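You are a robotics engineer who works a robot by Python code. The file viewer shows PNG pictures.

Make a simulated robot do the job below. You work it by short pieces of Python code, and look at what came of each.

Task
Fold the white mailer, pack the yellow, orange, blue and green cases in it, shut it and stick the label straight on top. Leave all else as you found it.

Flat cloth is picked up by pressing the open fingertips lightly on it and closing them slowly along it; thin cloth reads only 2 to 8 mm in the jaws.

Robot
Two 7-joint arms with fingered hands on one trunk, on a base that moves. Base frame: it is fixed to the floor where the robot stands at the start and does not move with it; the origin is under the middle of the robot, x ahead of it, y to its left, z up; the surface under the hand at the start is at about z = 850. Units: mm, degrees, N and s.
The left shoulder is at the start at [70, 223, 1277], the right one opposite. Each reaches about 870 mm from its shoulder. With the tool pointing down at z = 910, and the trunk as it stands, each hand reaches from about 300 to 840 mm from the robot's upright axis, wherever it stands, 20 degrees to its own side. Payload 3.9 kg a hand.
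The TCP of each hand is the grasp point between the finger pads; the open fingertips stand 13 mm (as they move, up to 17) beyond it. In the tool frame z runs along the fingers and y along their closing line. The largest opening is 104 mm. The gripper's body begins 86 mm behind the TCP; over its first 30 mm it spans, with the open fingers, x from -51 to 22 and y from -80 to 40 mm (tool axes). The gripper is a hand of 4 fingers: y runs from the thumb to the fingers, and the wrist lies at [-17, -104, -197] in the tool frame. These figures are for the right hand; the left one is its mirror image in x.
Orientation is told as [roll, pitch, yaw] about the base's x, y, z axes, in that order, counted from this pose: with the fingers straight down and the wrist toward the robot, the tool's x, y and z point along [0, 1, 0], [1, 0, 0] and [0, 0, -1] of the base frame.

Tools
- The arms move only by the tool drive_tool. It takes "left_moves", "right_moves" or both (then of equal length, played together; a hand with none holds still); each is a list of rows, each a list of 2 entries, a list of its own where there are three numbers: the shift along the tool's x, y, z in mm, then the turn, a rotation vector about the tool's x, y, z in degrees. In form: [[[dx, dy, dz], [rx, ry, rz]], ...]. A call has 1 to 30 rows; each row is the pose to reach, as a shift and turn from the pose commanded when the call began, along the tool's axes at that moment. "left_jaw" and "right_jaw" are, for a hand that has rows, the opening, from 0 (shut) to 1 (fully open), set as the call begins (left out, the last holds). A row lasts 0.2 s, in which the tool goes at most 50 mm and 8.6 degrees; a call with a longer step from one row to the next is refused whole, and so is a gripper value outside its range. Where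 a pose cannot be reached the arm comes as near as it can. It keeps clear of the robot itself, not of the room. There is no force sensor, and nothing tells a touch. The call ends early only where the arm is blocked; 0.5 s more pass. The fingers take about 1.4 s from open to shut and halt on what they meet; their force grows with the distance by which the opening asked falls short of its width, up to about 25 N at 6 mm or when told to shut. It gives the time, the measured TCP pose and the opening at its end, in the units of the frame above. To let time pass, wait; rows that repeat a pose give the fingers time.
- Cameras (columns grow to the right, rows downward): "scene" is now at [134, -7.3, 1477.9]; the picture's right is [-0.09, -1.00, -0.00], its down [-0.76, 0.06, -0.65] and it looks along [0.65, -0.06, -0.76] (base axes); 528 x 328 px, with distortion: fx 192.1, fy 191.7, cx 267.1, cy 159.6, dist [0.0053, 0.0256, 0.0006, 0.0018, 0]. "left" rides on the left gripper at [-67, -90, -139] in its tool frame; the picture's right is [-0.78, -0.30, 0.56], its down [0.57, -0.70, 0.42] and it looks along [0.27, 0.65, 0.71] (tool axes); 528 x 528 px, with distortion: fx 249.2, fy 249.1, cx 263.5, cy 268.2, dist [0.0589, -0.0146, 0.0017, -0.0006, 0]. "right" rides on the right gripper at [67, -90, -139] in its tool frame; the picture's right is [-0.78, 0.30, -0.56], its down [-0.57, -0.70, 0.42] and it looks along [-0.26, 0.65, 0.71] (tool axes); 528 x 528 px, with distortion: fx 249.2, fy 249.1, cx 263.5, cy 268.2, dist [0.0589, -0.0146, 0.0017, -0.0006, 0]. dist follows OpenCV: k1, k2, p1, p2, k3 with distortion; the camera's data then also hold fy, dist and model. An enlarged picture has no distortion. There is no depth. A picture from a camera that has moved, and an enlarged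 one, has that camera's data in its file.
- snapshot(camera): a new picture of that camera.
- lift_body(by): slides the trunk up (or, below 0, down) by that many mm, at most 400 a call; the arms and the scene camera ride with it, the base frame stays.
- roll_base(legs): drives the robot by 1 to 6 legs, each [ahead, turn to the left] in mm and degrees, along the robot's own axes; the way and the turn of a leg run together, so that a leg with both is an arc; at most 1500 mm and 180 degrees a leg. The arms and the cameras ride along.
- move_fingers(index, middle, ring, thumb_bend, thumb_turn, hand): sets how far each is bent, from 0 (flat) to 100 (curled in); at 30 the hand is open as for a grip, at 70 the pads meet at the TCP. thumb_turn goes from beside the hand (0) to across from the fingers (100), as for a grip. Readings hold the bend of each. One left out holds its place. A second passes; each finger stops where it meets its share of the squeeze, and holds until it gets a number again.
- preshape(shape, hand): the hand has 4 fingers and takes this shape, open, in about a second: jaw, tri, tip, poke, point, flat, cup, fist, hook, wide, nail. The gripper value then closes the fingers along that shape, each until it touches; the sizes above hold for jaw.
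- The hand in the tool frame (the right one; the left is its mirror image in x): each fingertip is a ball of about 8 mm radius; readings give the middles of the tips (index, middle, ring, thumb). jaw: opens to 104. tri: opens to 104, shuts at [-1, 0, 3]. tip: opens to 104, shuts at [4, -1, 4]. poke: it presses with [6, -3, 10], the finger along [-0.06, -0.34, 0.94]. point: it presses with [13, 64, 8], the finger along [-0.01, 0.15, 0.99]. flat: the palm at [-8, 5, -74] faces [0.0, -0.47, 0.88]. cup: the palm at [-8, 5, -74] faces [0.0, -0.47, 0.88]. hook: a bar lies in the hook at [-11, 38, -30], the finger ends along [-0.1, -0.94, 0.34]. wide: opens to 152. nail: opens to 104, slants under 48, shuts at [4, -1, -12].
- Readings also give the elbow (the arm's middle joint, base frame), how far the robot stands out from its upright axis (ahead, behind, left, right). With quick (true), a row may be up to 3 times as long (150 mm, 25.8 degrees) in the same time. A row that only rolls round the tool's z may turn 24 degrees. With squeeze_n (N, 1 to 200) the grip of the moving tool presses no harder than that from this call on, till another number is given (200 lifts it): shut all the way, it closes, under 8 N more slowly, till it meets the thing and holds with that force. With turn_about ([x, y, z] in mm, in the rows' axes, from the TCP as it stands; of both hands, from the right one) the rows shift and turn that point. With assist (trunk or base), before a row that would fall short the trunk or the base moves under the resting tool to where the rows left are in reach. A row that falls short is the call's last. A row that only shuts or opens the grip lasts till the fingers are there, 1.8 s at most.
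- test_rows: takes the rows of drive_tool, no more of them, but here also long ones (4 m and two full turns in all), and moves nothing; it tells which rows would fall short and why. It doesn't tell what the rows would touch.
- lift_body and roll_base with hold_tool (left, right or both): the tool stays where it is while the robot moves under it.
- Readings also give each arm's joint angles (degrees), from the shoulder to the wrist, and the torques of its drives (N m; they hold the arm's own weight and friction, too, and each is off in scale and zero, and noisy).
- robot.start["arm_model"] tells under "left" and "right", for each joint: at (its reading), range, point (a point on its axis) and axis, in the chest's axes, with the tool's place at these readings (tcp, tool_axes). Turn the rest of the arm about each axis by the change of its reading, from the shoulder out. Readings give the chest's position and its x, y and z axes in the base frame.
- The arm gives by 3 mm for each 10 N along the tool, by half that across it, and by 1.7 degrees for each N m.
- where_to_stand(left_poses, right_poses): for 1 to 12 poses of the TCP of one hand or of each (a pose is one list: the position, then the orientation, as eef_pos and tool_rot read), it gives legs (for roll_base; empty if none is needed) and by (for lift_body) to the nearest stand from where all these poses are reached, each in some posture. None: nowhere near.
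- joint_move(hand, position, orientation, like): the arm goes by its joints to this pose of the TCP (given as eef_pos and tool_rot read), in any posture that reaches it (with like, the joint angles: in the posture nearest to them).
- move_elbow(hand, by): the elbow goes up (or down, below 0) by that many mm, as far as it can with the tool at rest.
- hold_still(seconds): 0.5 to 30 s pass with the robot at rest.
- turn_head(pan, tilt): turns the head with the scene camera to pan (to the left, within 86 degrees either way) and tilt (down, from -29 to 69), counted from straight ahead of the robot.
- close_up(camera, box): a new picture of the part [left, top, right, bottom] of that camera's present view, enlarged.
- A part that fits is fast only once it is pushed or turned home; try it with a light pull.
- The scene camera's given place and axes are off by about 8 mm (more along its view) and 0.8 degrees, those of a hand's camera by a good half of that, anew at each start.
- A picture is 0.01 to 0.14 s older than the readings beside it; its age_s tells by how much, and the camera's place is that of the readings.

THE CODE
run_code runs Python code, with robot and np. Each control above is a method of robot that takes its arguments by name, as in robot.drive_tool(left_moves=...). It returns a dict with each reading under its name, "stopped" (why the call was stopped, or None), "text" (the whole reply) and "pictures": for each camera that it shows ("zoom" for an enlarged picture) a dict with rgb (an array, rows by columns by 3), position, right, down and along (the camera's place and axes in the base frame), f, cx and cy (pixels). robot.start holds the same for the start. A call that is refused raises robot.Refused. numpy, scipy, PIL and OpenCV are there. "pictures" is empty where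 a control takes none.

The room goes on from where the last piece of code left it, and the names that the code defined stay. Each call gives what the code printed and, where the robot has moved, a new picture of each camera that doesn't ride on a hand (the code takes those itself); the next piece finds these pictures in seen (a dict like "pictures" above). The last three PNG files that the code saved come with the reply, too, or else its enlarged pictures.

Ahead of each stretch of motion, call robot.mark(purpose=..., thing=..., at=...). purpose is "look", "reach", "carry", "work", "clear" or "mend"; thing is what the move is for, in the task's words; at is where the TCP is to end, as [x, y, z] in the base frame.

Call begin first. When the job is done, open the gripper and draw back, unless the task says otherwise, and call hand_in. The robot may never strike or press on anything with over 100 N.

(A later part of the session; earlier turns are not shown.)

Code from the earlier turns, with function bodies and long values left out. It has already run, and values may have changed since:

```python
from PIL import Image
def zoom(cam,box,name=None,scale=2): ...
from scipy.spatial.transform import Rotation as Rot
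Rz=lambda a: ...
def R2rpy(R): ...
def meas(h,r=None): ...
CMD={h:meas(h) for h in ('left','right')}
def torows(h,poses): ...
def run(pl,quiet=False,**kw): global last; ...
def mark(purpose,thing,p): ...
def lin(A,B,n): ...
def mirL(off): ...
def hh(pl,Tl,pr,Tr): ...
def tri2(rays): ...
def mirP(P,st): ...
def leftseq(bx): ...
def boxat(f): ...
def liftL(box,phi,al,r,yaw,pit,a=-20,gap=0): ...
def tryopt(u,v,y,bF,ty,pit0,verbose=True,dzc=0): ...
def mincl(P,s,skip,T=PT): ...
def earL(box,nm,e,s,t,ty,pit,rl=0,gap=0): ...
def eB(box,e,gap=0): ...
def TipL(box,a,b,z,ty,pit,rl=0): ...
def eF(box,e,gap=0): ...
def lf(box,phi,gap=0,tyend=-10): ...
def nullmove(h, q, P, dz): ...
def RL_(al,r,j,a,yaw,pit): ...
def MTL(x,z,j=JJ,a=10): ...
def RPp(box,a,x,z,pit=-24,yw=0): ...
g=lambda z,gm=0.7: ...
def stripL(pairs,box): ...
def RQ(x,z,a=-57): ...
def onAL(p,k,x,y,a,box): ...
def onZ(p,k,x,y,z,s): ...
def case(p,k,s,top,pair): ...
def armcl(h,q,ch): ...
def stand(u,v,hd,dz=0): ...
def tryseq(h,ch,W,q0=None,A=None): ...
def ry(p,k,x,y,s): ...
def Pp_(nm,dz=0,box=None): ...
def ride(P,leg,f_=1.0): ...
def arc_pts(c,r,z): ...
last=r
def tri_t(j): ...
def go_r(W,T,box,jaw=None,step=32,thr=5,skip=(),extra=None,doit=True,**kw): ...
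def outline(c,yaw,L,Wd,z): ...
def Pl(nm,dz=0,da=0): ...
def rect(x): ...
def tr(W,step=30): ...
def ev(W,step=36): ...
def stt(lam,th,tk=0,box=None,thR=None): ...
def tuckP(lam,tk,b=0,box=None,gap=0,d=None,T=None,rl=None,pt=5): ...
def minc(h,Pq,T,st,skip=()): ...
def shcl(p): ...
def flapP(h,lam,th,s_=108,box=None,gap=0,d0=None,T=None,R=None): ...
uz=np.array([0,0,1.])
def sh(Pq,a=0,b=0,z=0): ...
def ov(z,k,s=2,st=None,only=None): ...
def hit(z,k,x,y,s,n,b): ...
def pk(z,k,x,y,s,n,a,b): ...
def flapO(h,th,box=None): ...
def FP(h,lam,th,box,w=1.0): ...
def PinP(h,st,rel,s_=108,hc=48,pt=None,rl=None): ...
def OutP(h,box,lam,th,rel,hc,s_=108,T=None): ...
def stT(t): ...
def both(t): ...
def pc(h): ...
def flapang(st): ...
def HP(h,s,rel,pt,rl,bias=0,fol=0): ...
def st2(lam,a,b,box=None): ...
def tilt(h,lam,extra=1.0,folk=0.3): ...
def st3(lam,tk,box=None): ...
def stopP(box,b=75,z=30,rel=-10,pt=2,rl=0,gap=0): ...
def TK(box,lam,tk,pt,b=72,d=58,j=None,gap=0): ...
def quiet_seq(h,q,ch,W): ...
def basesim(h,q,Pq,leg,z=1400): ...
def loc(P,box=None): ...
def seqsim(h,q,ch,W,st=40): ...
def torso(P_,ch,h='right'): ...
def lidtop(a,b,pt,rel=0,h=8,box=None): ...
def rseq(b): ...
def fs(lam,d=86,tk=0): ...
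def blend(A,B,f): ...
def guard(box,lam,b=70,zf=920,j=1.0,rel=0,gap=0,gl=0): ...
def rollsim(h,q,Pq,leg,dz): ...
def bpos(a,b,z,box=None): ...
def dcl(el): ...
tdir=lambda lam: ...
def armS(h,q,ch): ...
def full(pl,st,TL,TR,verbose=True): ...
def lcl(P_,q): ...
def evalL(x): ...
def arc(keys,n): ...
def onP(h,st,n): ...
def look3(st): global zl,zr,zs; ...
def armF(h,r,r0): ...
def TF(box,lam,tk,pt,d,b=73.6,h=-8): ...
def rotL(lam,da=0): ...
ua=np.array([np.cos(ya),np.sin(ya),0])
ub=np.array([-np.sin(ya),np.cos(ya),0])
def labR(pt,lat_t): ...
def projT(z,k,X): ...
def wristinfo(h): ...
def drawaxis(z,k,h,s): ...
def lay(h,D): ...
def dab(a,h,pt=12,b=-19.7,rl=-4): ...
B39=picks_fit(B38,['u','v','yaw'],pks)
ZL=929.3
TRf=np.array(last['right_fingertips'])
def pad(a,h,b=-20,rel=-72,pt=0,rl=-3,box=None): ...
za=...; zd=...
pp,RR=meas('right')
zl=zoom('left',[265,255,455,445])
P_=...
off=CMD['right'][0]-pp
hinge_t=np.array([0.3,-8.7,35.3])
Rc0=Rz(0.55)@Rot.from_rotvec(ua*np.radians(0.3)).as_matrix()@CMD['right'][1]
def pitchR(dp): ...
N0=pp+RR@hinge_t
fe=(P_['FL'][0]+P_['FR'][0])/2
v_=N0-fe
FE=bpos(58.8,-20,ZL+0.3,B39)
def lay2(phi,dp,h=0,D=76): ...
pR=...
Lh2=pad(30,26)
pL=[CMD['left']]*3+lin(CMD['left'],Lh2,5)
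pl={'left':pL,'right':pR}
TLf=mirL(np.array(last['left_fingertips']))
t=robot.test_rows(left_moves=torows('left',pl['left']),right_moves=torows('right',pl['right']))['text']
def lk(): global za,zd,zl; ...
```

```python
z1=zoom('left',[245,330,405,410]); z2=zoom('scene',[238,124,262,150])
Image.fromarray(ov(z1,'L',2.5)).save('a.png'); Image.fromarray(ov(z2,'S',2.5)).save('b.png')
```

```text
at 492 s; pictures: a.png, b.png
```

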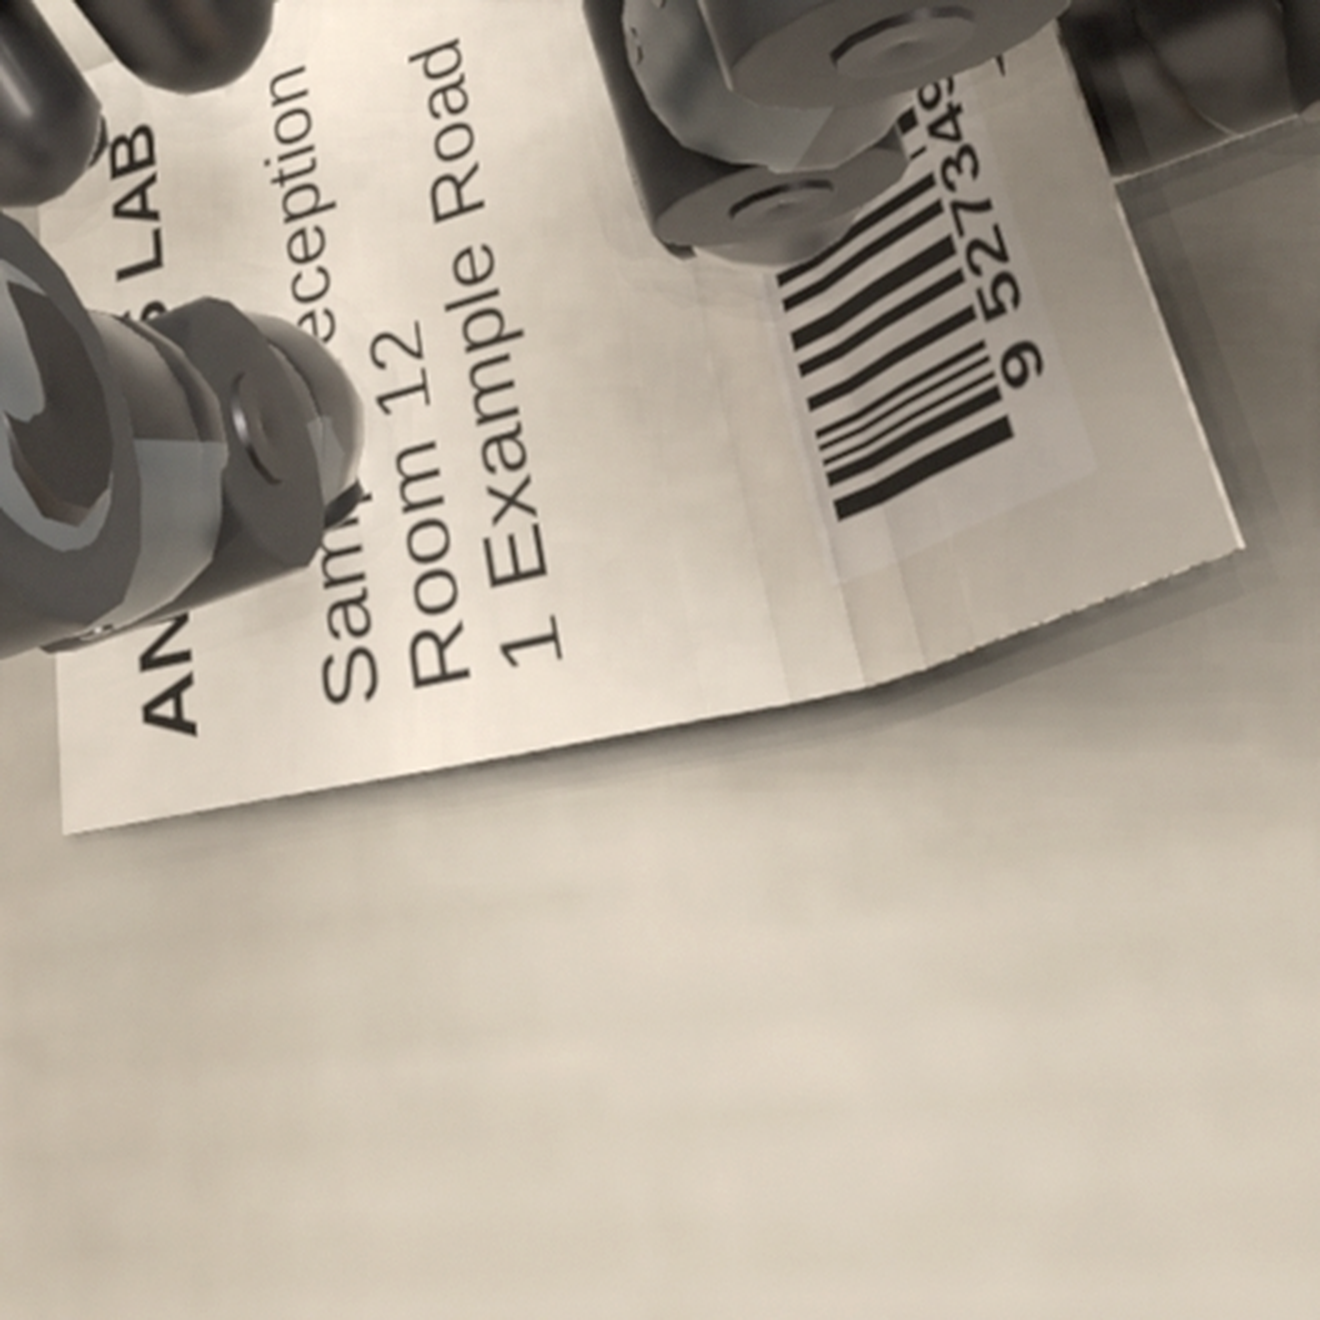

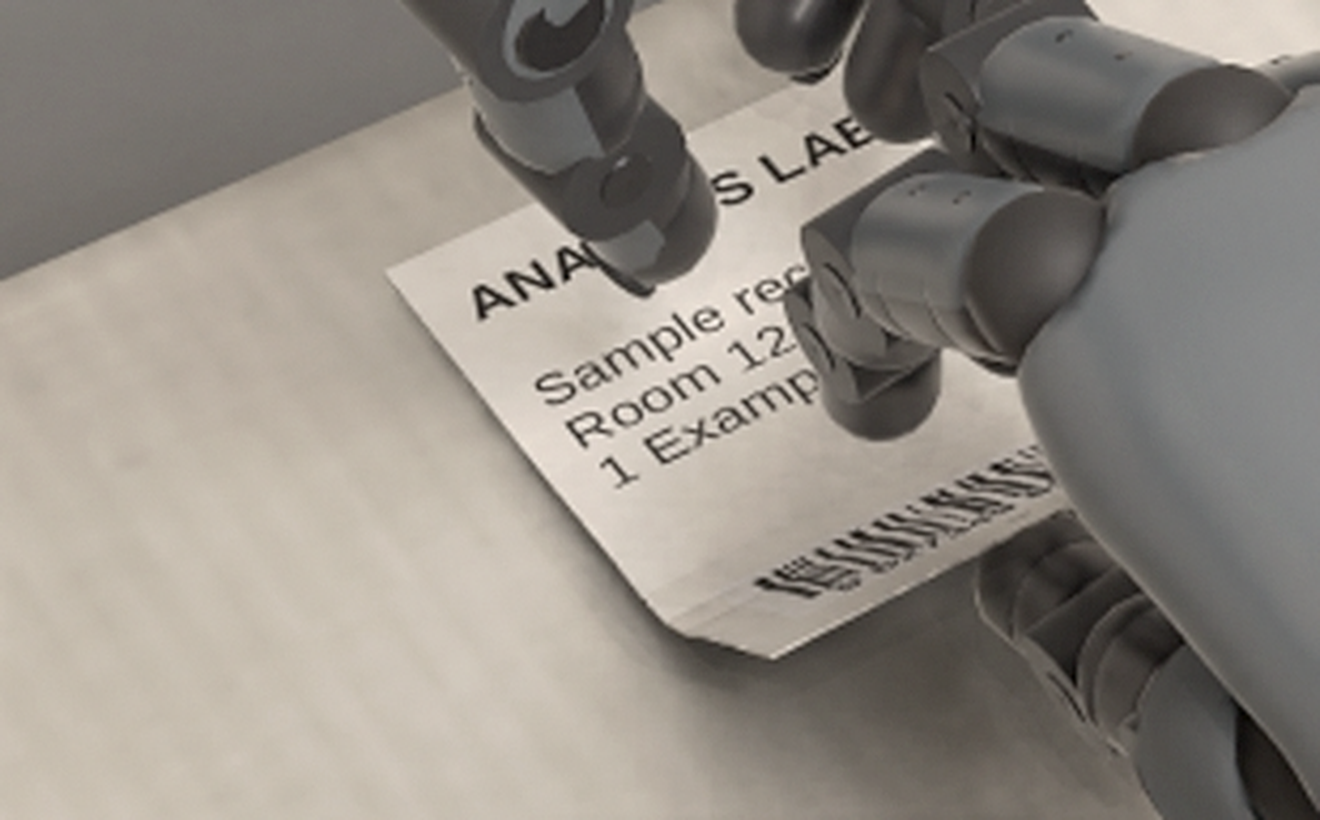

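```python
for nm,l,s in [('FL',(63,834),(386,270)),('H',(864,688),(668,625)),('NL',(1245,547),(772,659))]:
    X,e=tri2([ry(z1,'L',*l,2.5),ry(z2,'S',*s,2.5)]); print(nm,loc(X,B39).round(1),round(e,1))
print('far edge L',[loc(onZ(z1,'L',x,y,930,2.5),B39).round(1).tolist() for x,y in [(63,834),(56,658),(38,210)]])
print('far edge S',[loc(onZ(z2,'S',x,y,930,2.5),B39).round(1).tolist() for x,y in [(386,270),(530,206),(790,88)]],'back',[loc(onZ(z2,'S',x,y,ZL,2.5),B39).round(1).tolist() for x,y in [(2,279),(458,88)]])
print('left edge L',[loc(onZ(z1,'L',x,y,z,2.5),B39).round(1).tolist() for x,y,z in [(63,834,930),(450,767,931.5),(790,704,933)]],'S',[loc(onZ(z2,'S',x,y,z,2.5),B39).round(1).tolist() for x,y,z in [(386,270,930),(520,440,931.5),(648,604,933)]])
print('F top L',[loc(onZ(zl,'L',x,y,ZL,2),B39).round(1).tolist() for x,y in [(759,315),(1056,978)]],'lid right L',[loc(onZ(zl,'L',x,y,ZL,2),B39).round(1).tolist() for x,y in [(5,129),(178,60)]])
```

```text
FL [ 56.7  19.6 932.5] 0.4
H [-17.2  16.9 934.6] 0.5
NL [-47.6  16.2 959.2] 0.3
far edge L [[58.6, 19.6, 930.0], [59.1, 4.2, 930.0], [60.6, -42.0, 930.0]]
far edge S [[58.7, 18.6, 930.0], [59.1, -2.6, 930.0], [60.2, -42.0, 930.0]] back [[84.2, 62.0, 929.3], [84.1, -4.4, 929.3]]
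left edge L [[58.6, 19.6, 930.0], [18.8, 18.5, 931.5], [-10.9, 17.5, 933.0]] S [[58.7, 18.6, 930.0], [22.0, 17.4, 931.5], [-11.7, 16.5, 933.0]]
F top L [[-77.0, -21.0, 929.3], [-76.9, 60.1, 929.3]] lid right L [[59.4, -113.9, 929.3], [10.5, -113.5, 929.3]]
at 492 s; pictures: none, as the robot has not moved
```

```python
FEc=bpos(59.3,-19,930,B39); Rr=Rz(-1.8); e=CMD['right']; e2=(FEc+Rr@(e[0]-FEc)-2.8*uz+0.5*ub,Rr@e[1])
Lh3=pad(25,9,b=-19); pl={'left':lin(CMD['left'],Lh3,2),'right':lin(e,e2,2)}
mark('mend','label',e2[0]); run(pl); refL=last
z1=zoom('left',[245,320,415,430]); z2=zoom('scene',[238,124,262,150])
Image.fromarray(ov(z1,'L',2.5)).save('a.png'); Image.fromarray(ov(z2,'S',2.5)).save('b.png')
```

```text
t=492.9 stopped=None
 left: p=[782.    3.7 949.7] rpy=[ -3.2   0.2 -39.1] w=19.8 jaw bend=[62.0, 62.0, 62.0, 63.0, 100.0] q=[ 38  26 -36  86  46 -64   0] el=[ 401.  238. 1111.]
 right: p=[731.7 -24.3 958.9] rpy=[ -1.8 -48.   35.4] w=15.5 tri bend=[65.0, 65.0, 95.0, 63.0, 100.0] q=[ 33  39 -68  87 -74 -28 127] el=[ 393. -442. 1108.]
 base=[138.3 -82.1] hd=2.4 chest z=1300.4
 dev left [-0.7  1.1 -1.7] [-0.   0.3 -0.1]
 dev right [-1.7  0.5 -1.4] [-0.1 -0.1  0.2]
at 493 s; pictures: scene, a.png, b.png
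```

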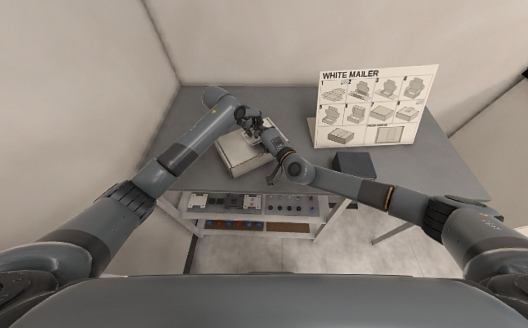

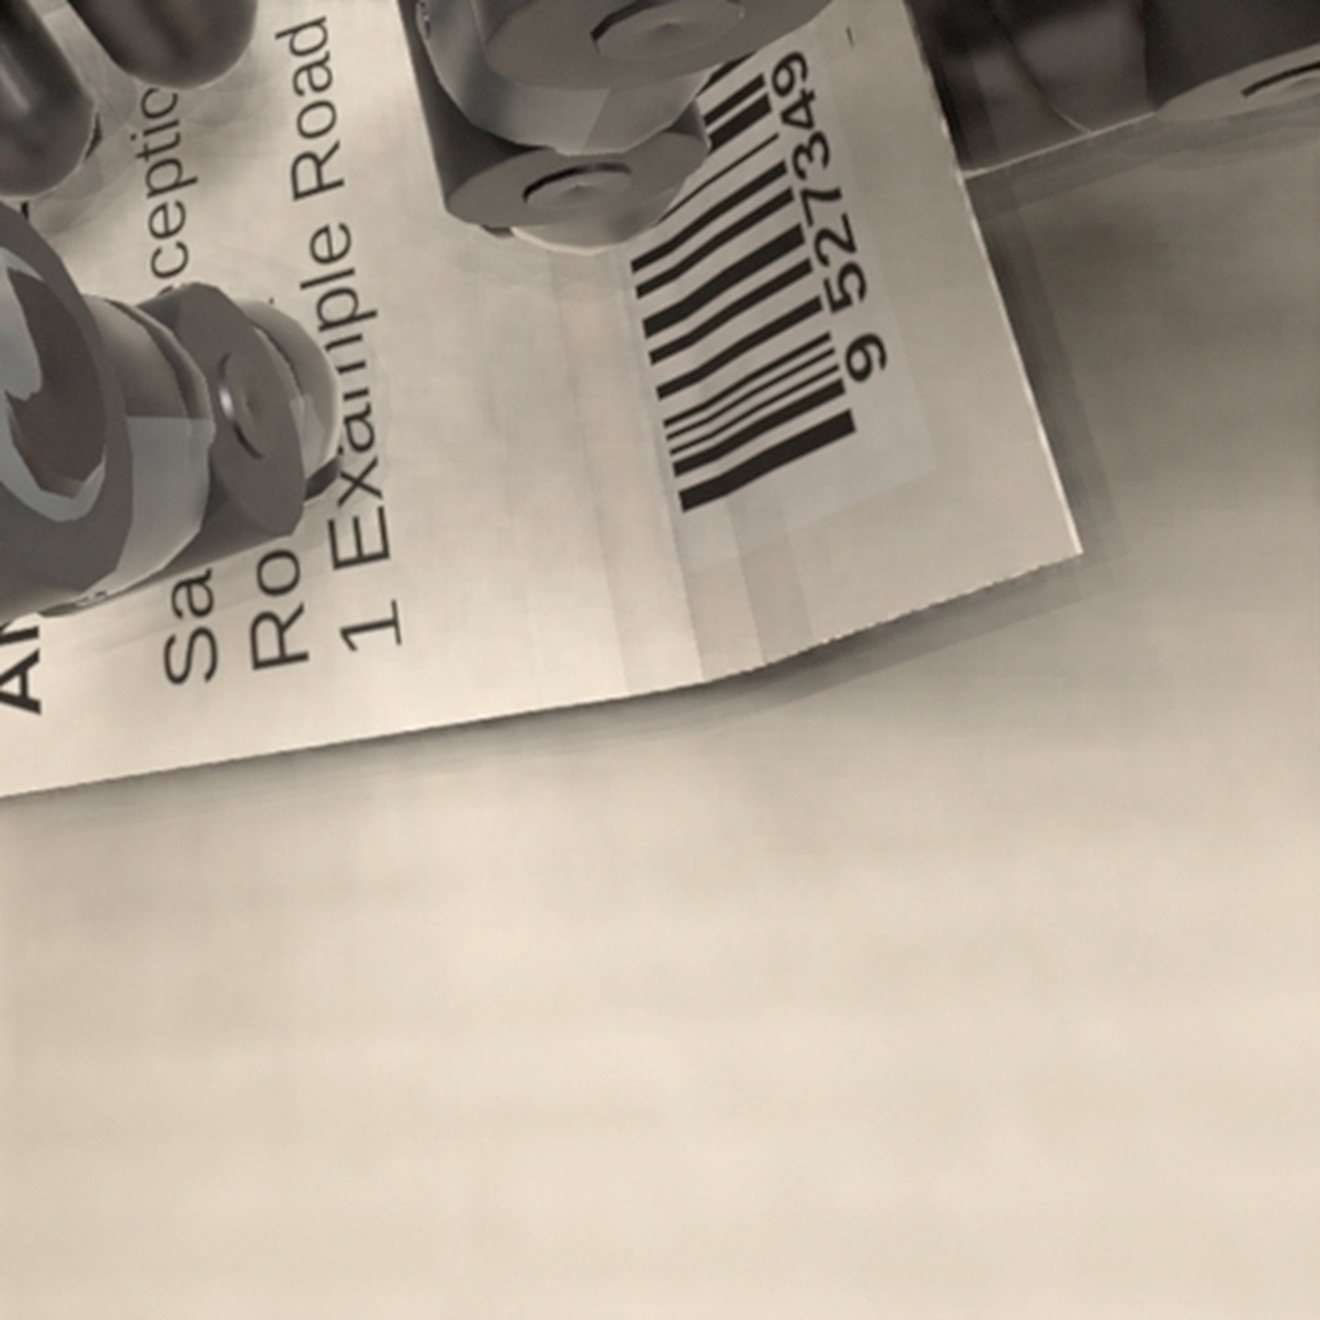

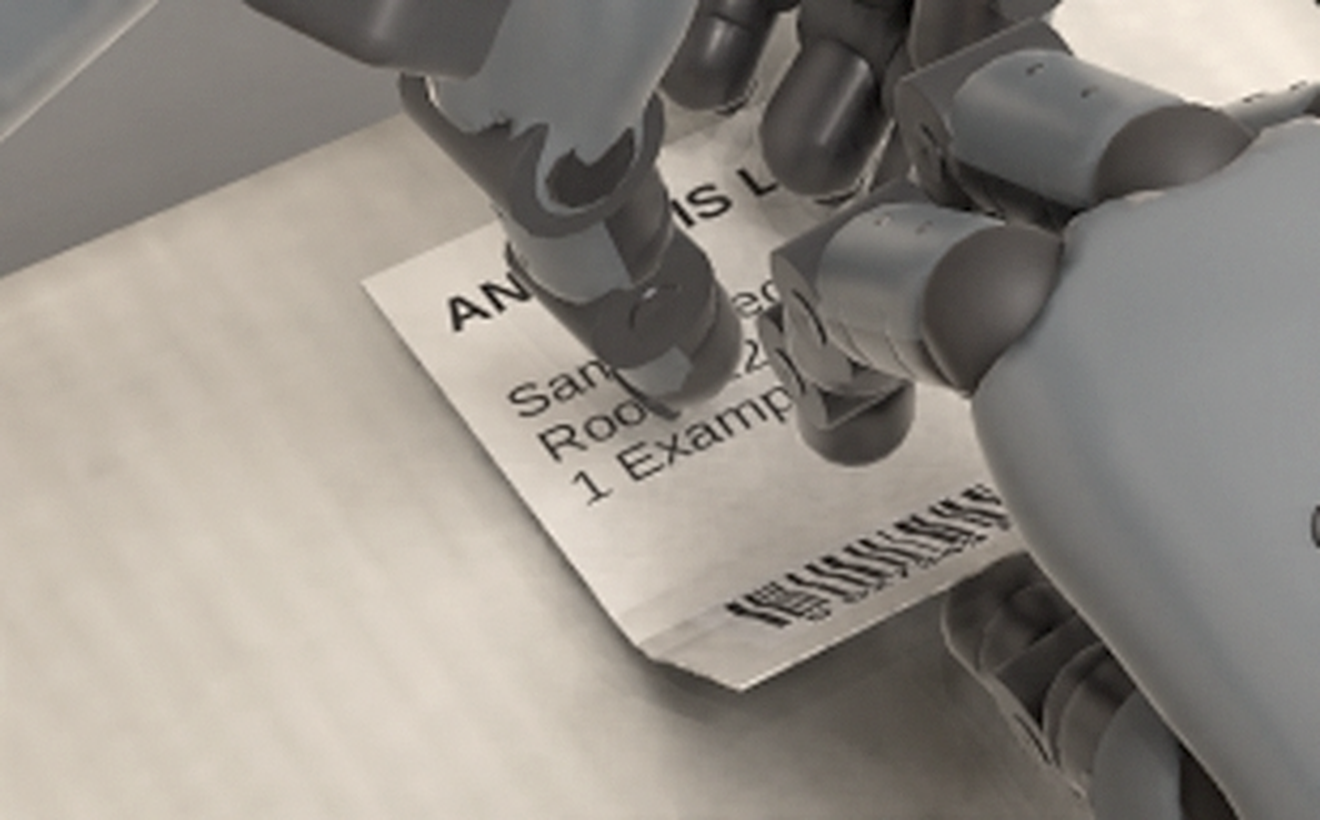

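```python
for nm,l,s in [('H',(702,682),(640,650)),('NL',(1083,552),(741,690))]:
    X,e=tri2([ry(z1,'L',*l,2.5),ry(z2,'S',*s,2.5)]); print(nm,loc(X,B39).round(1),round(e,1))
print('far edge S',[loc(onZ(z2,'S',x,y,930,2.5),B39).round(1).tolist() for x,y in [(360,282),(485,226),(750,108)]],'back',[loc(onZ(z2,'S',x,y,ZL,2.5),B39).round(1).tolist() for x,y in [(2,276),(398,113)]])
print('left edge L',[loc(onZ(z1,'L',x,y,z,2.5),B39).round(1).tolist() for x,y,z in [(1,796,930.3),(330,742,931),(630,694,932)]],'S',[loc(onZ(z2,'S',x,y,z,2.5),B39).round(1).tolist() for x,y,z in [(360,282,930),(500,466,931),(620,626,932)]])
print(last['right_fingertips'],onP('right',B39,'lid').reshape(-1,3),onP('left',B39,'lid').reshape(-1,3))
```

```text
H [-16.5  20.6 931.5] 0.5
NL [-47.9  20.6 956.7] 0.3
far edge S [[58.6, 22.2, 930.0], [59.0, 3.9, 930.0], [59.7, -35.9, 930.0]] back [[84.7, 61.6, 929.3], [84.1, 4.3, 929.3]]
left edge L [[48.7, 22.5, 930.3], [15.4, 21.8, 931.0], [-10.8, 21.4, 932.0]] S [[58.6, 22.2, 930.0], [19.9, 21.2, 931.0], [-12.3, 20.6, 932.0]]
[[7.5, 13.8, 3.6], [-11.1, 13.7, 4.0], [-30.2, -7.6, -54.2], [-1.2, -17.8, 3.4]] [[261.5  -7.7 -38.7]
 [260.9 -26.  -38.7]
 [317.3 -45.5 -61.9]
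 [282.3 -17.1 -15.8]] [[218.9 -38.6 -19.5]
 [200.2 -34.2 -17. ]
 [181.4 -27.7 -18.9]
 [222.   -1.9 -18.7]]
at 493 s; pictures: none, as the robot has not moved
```

```python
Cc=bpos(20,-17,930,B39); Rr=Rz(-1.4); e=CMD['right']; e3=(Cc+Rr@(e[0]-Cc)-1.2*ub,Rr@e[1])
pL=[pad(24,7,b=-19),pad(22,5,b=-19),pad(21.5,3,b=-19),pad(21.5,-2,b=-19),pad(21.5,-7,b=-19),pad(21.5,-11,b=-19)]
pl={'left':pL,'right':[e3]*len(pL)}; print(hh(pad(21.5,0,b=-19),TLf,e3,tri_t(.25)))
mark('work','label',pL[-1][0]); run(pl)
print(last['left_fingertips'],last['right_fingertips'],armF('left',last,refL)); print(onP('left',B39,'lid').reshape(-1,3))
z1=zoom('left',[225,290,425,440]); z2=zoom('scene',[230,118,270,158]); za=zoom('right',[130,260,370,500])
Image.fromarray(ov(z1,'L',2.5)).save('a.png'); Image.fromarray(ov(z2,'S',2.5)).save('b.png'); Image.fromarray(ov(za,'R',2)).save('c.png')
```

```text
th2-idx3:11
t=494.7 stopped=None
 left: p=[779.6   1.3 939.7] rpy=[ -2.8  -0.2 -39.2] w=20.5 jaw bend=[62.0, 63.0, 62.0, 62.0, 100.0] q=[ 37  26 -36  85  46 -62   0] el=[ 399.  238. 1105.]
 right: p=[732.2 -23.5 958.9] rpy=[ -1.8 -48.   33.8] w=14.5 tri bend=[65.0, 65.0, 95.0, 63.0, 100.0] q=[ 32  38 -68  87 -72 -30 125] el=[ 395. -437. 1108.]
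 base=[138.4 -82.1] hd=2.5 chest z=1300.2
 dev left [-0.1  0.5  8.3] [ 0.  -0.3 -0.2]
 dev right [-1.1  1.1 -1.4] [-0.1 -0.1  0. ]
[[-8.2, 17.9, 2.9], [10.7, 16.7, 2.8], [31.3, 19.0, 1.3], [-0.1, -19.9, 3.4]] [[7.5, 13.8, 3.6], [-11.1, 13.7, 4.0], [-30.2, -7.6, -54.2], [-1.4, -18.1, 3.2]] [  0.7   0.2 -14.6]
[[222.1 -39.3  -9.7]
 [204.8 -32.5  -8.9]
 [184.7 -28.5  -9.4]
 [226.   -1.4  -8.7]]
at 495 s; pictures: scene, a.png, b.png, c.png
```

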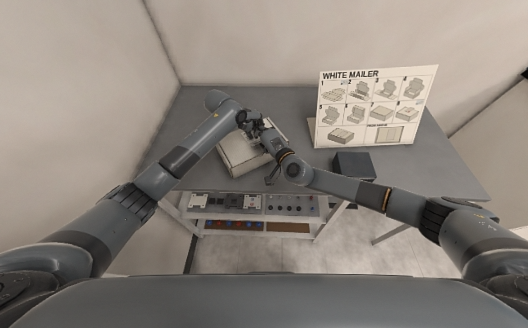

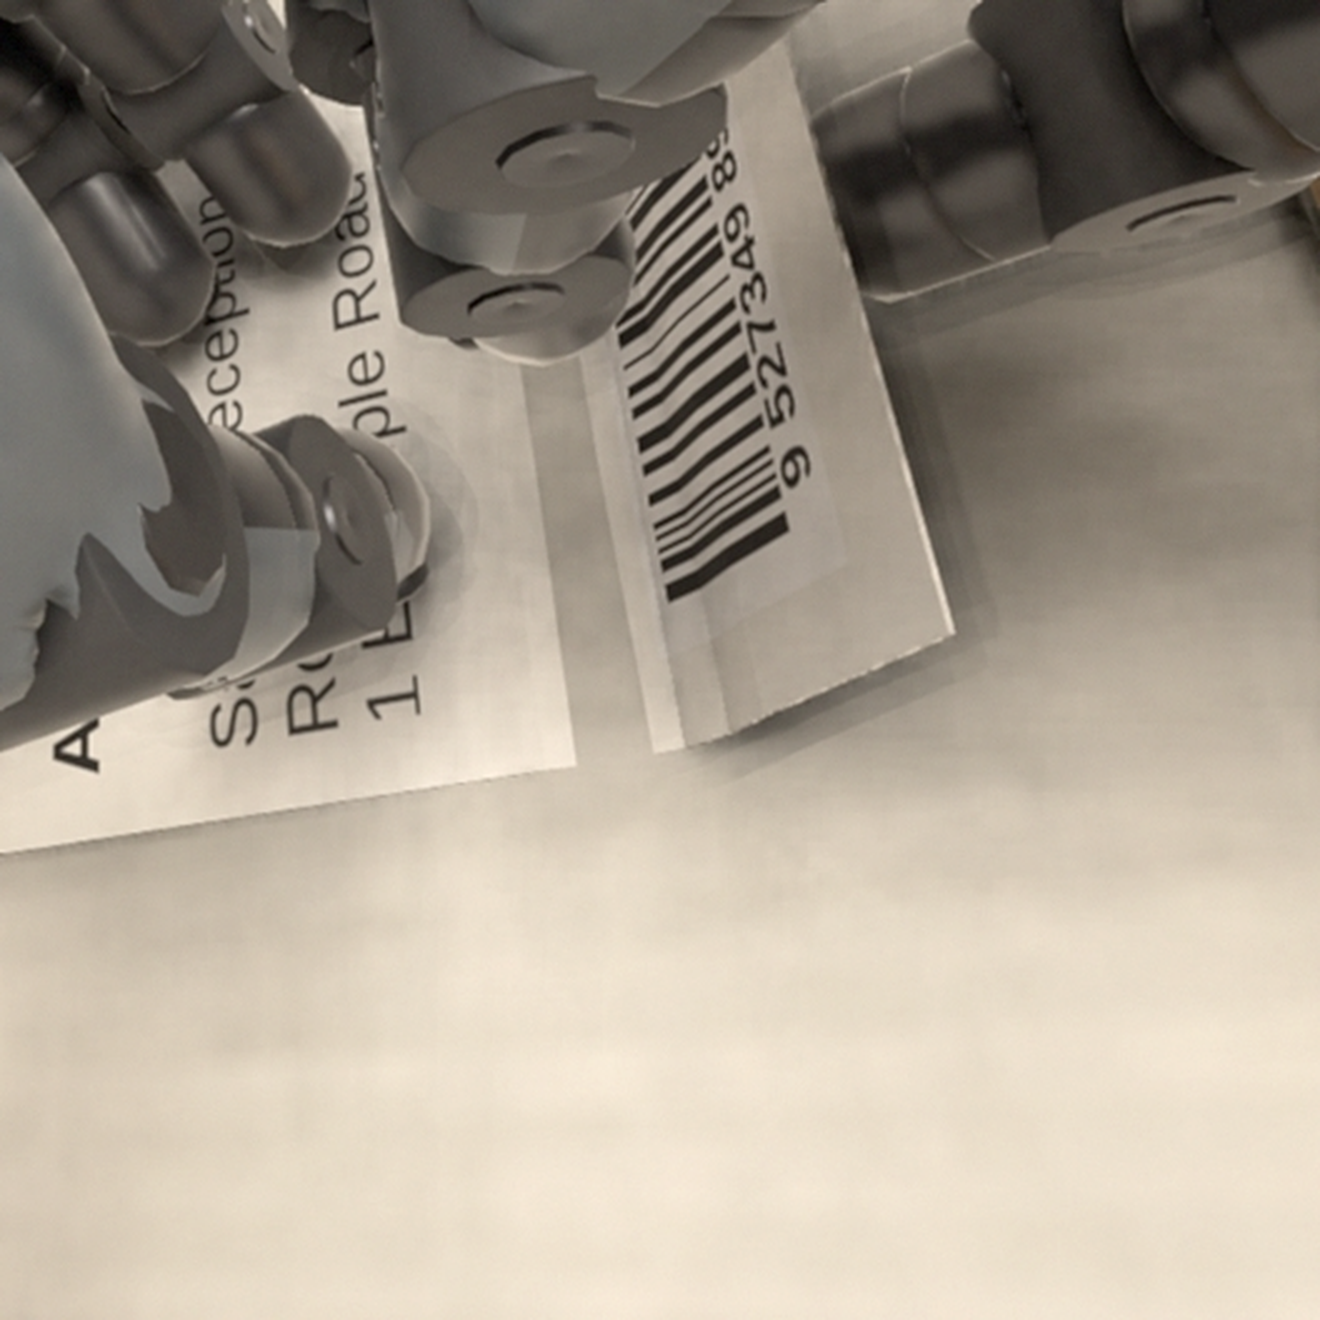

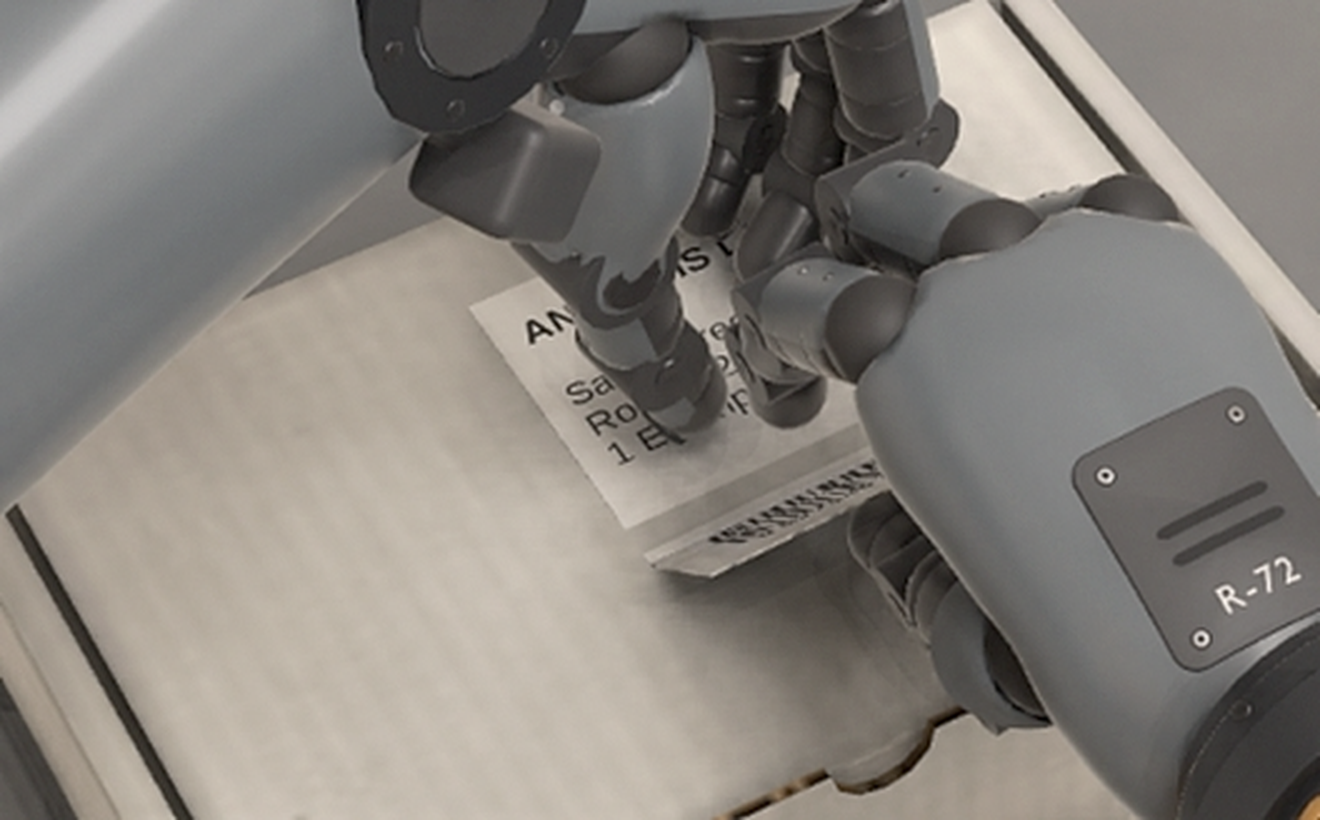

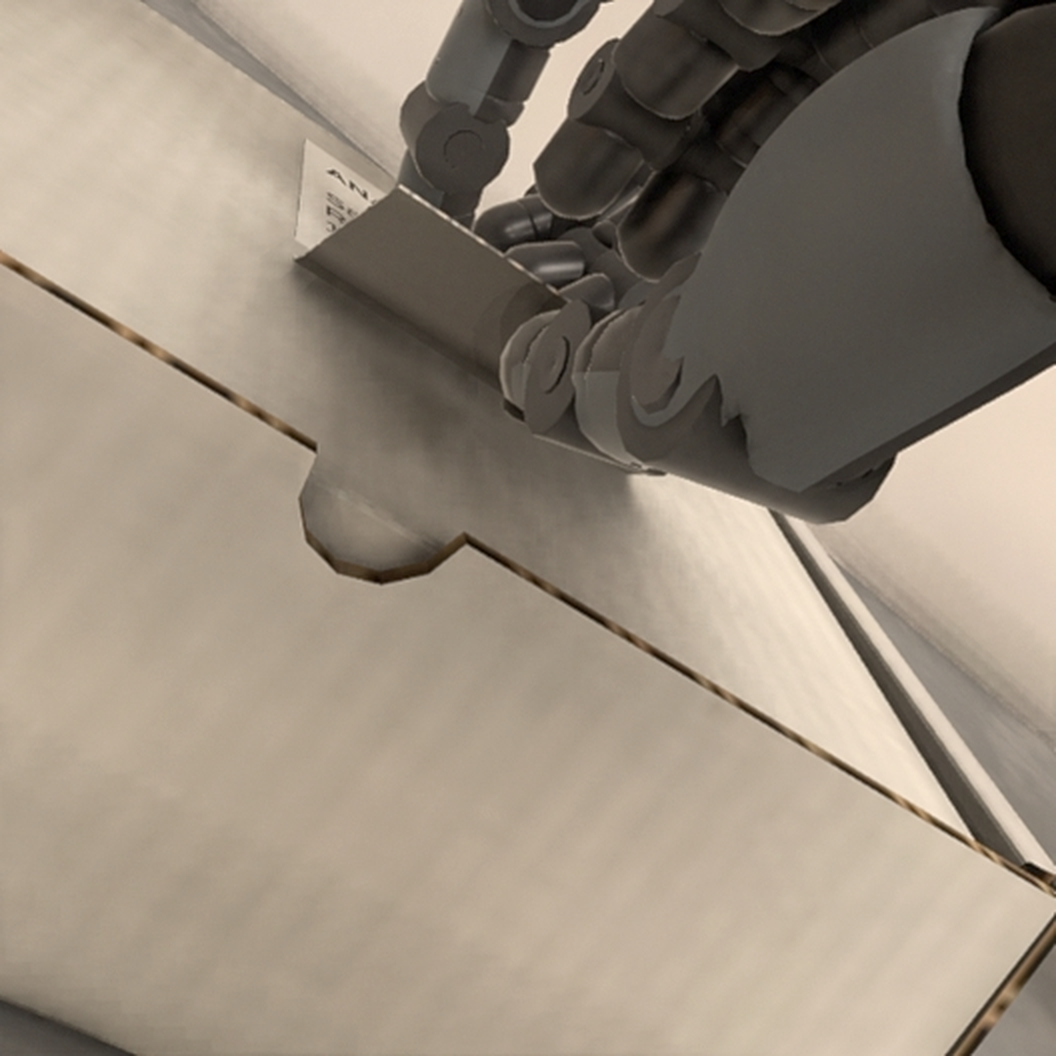

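```python
refR=last; e=CMD['right']; print(hh(meas('left'),TLf,meas('right'),tri_t(.3)))
mark('clear','label',sh(e,-60,0,10)[0])
run({'right':[e,sh(e,-1,0,0),sh(e,-3,0,0)]},right_jaw=0.28)
print(last['right_fingertips'],armF('left',last,refL),armF('right',last,refR)); print(onP('right',B39,'lid').reshape(-1,3))
def lk2():
    global z1,z2,za
    z1=zoom('left',[260,250,460,440]); z2=zoom('scene',[235,120,275,160]); za=zoom('right',[130,260,370,500])
    Image.fromarray(np.hstack([ov(z1,'L',1.6),ov(za,'R',1.6)])).save('a.png'); Image.fromarray(ov(z2,'S',2.5)).save('b.png')
lk2()
```

```text
th2-idx3:9
t=496.9 stopped=None
 left: p=[779.5   1.3 939.9] rpy=[ -2.5  -0.6 -39.2] w=20.6 jaw bend=[62.0, 63.0, 62.0, 62.0, 100.0] q=[ 37  26 -36  85  45 -61   0] el=[ 400.  235. 1107.]
 right: p=[729.2 -26.6 959.4] rpy=[ -1.9 -48.1  33.9] w=28.0 tri bend=[59.0, 59.0, 95.0, 59.0, 100.0] q=[ 32  39 -69  87 -72 -31 125] el=[ 392. -442. 1107.]
 base=[138.3 -82.1] hd=2.4 chest z=1301.1
 dev right [-1.6 -0.4 -0.9] [-0.1 -0.2  0.1]
[[8.5, 21.5, 3.3], [-11.6, 22.6, 3.6], [-30.2, -7.6, -54.2], [-0.3, -22.9, 2.7]] [ -0.2   0.5 -13.6] [ 4.3  0.7 -2.6]
[[259.7  -7.5 -45. ]
 [259.  -27.4 -46. ]
 [321.5 -44.8 -62.3]
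 [289.5 -16.7 -13. ]]
at 497 s; pictures: scene, a.png, b.png
```

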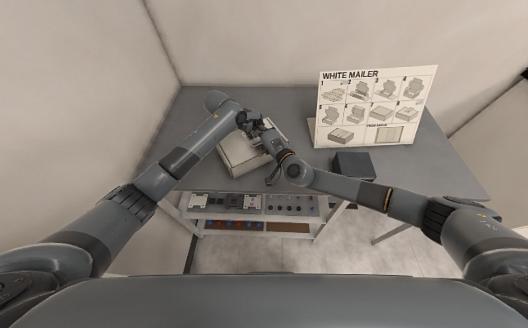

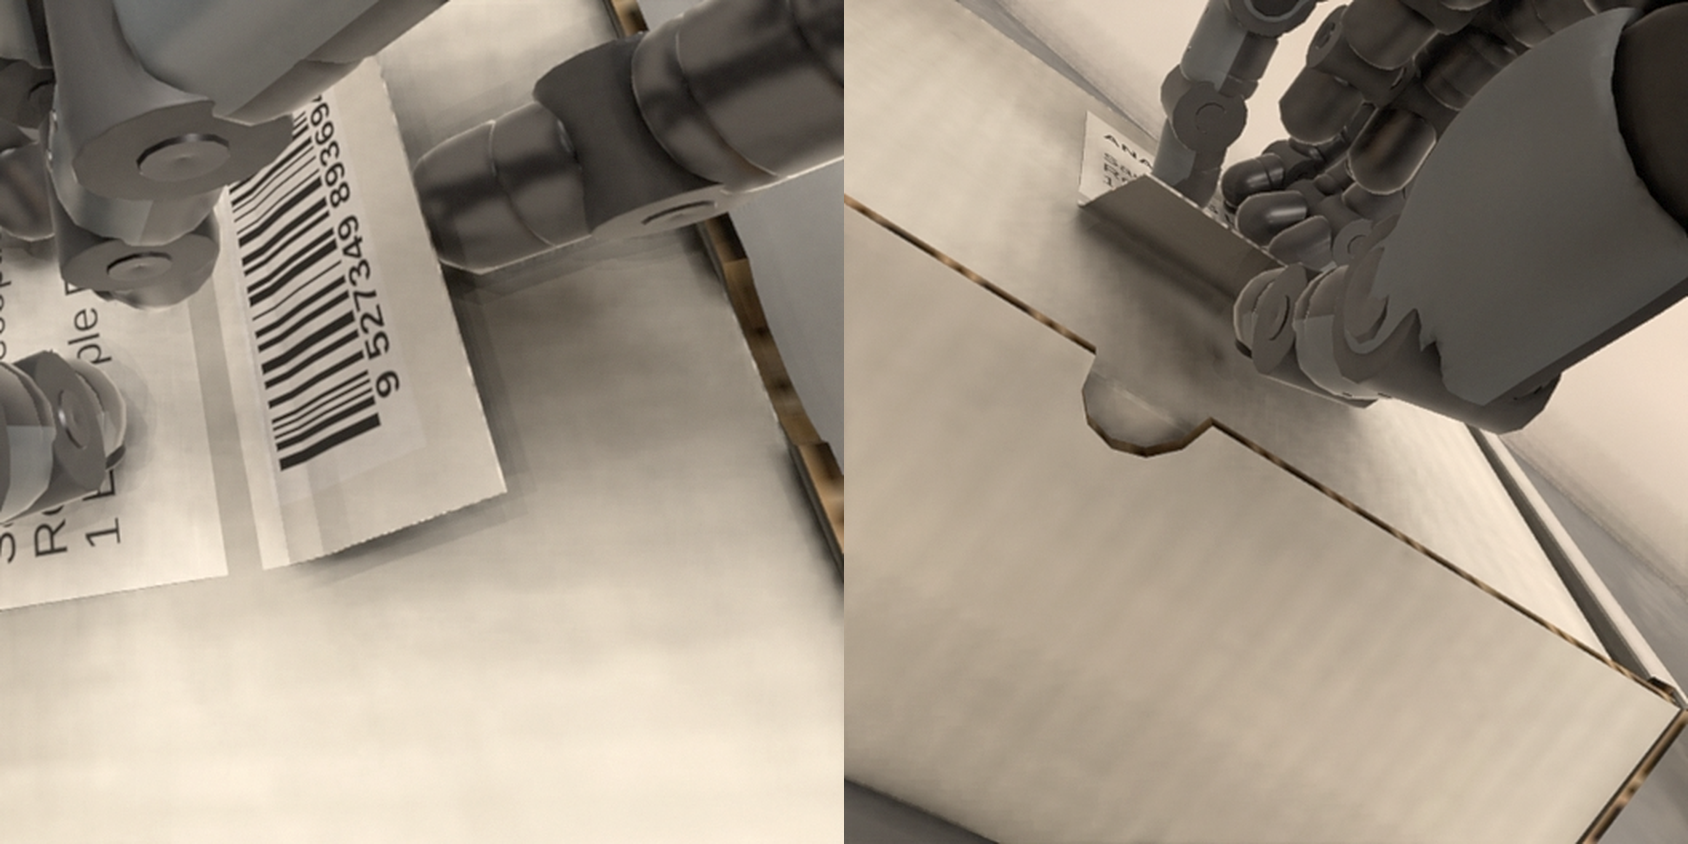

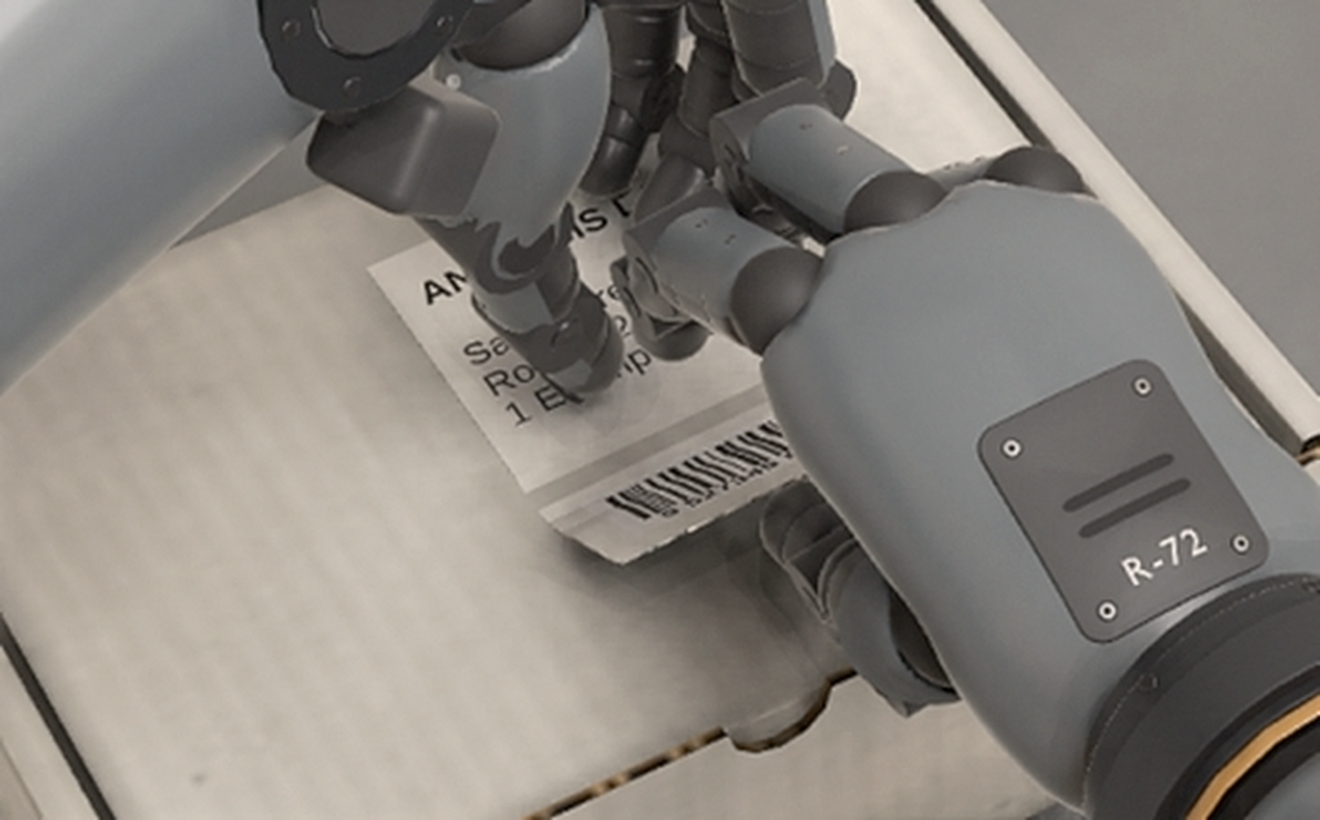

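```python
e=CMD['right']; run({'right':[sh(e,-3,0,0),sh(e,-8,0,0.5),sh(e,-14,0,1)]})
print(last['right_fingertips'],armF('left',last,refL),armF('right',last,refR)); lk2()
```

```text
t=498.5 stopped=None
 left: p=[778.4   0.8 939.9] rpy=[ -2.5  -0.7 -39.1] w=20.5 jaw bend=[62.0, 63.0, 62.0, 62.0, 100.0] q=[ 36  26 -36  85  45 -61   0] el=[ 397.  237. 1104.]
 right: p=[718.  -34.7 959.9] rpy=[ -1.8 -48.1  33.9] w=28.0 tri bend=[59.0, 59.0, 95.0, 59.0, 100.0] q=[ 31  41 -68  90 -72 -31 124] el=[ 388. -450. 1107.]
 base=[138.3 -82.1] hd=2.4 chest z=1301.1
 dev right [-1.1 -0.8 -1.4] [-0.1 -0.2  0.1]
[[8.5, 21.5, 3.3], [-11.6, 22.6, 3.6], [-30.2, -7.6, -54.2], [-0.3, -22.9, 2.7]] [  0.1  -0.9 -13.8] [ 3.6  0.6 -2.9]
at 499 s; pictures: scene, a.png, b.png
```

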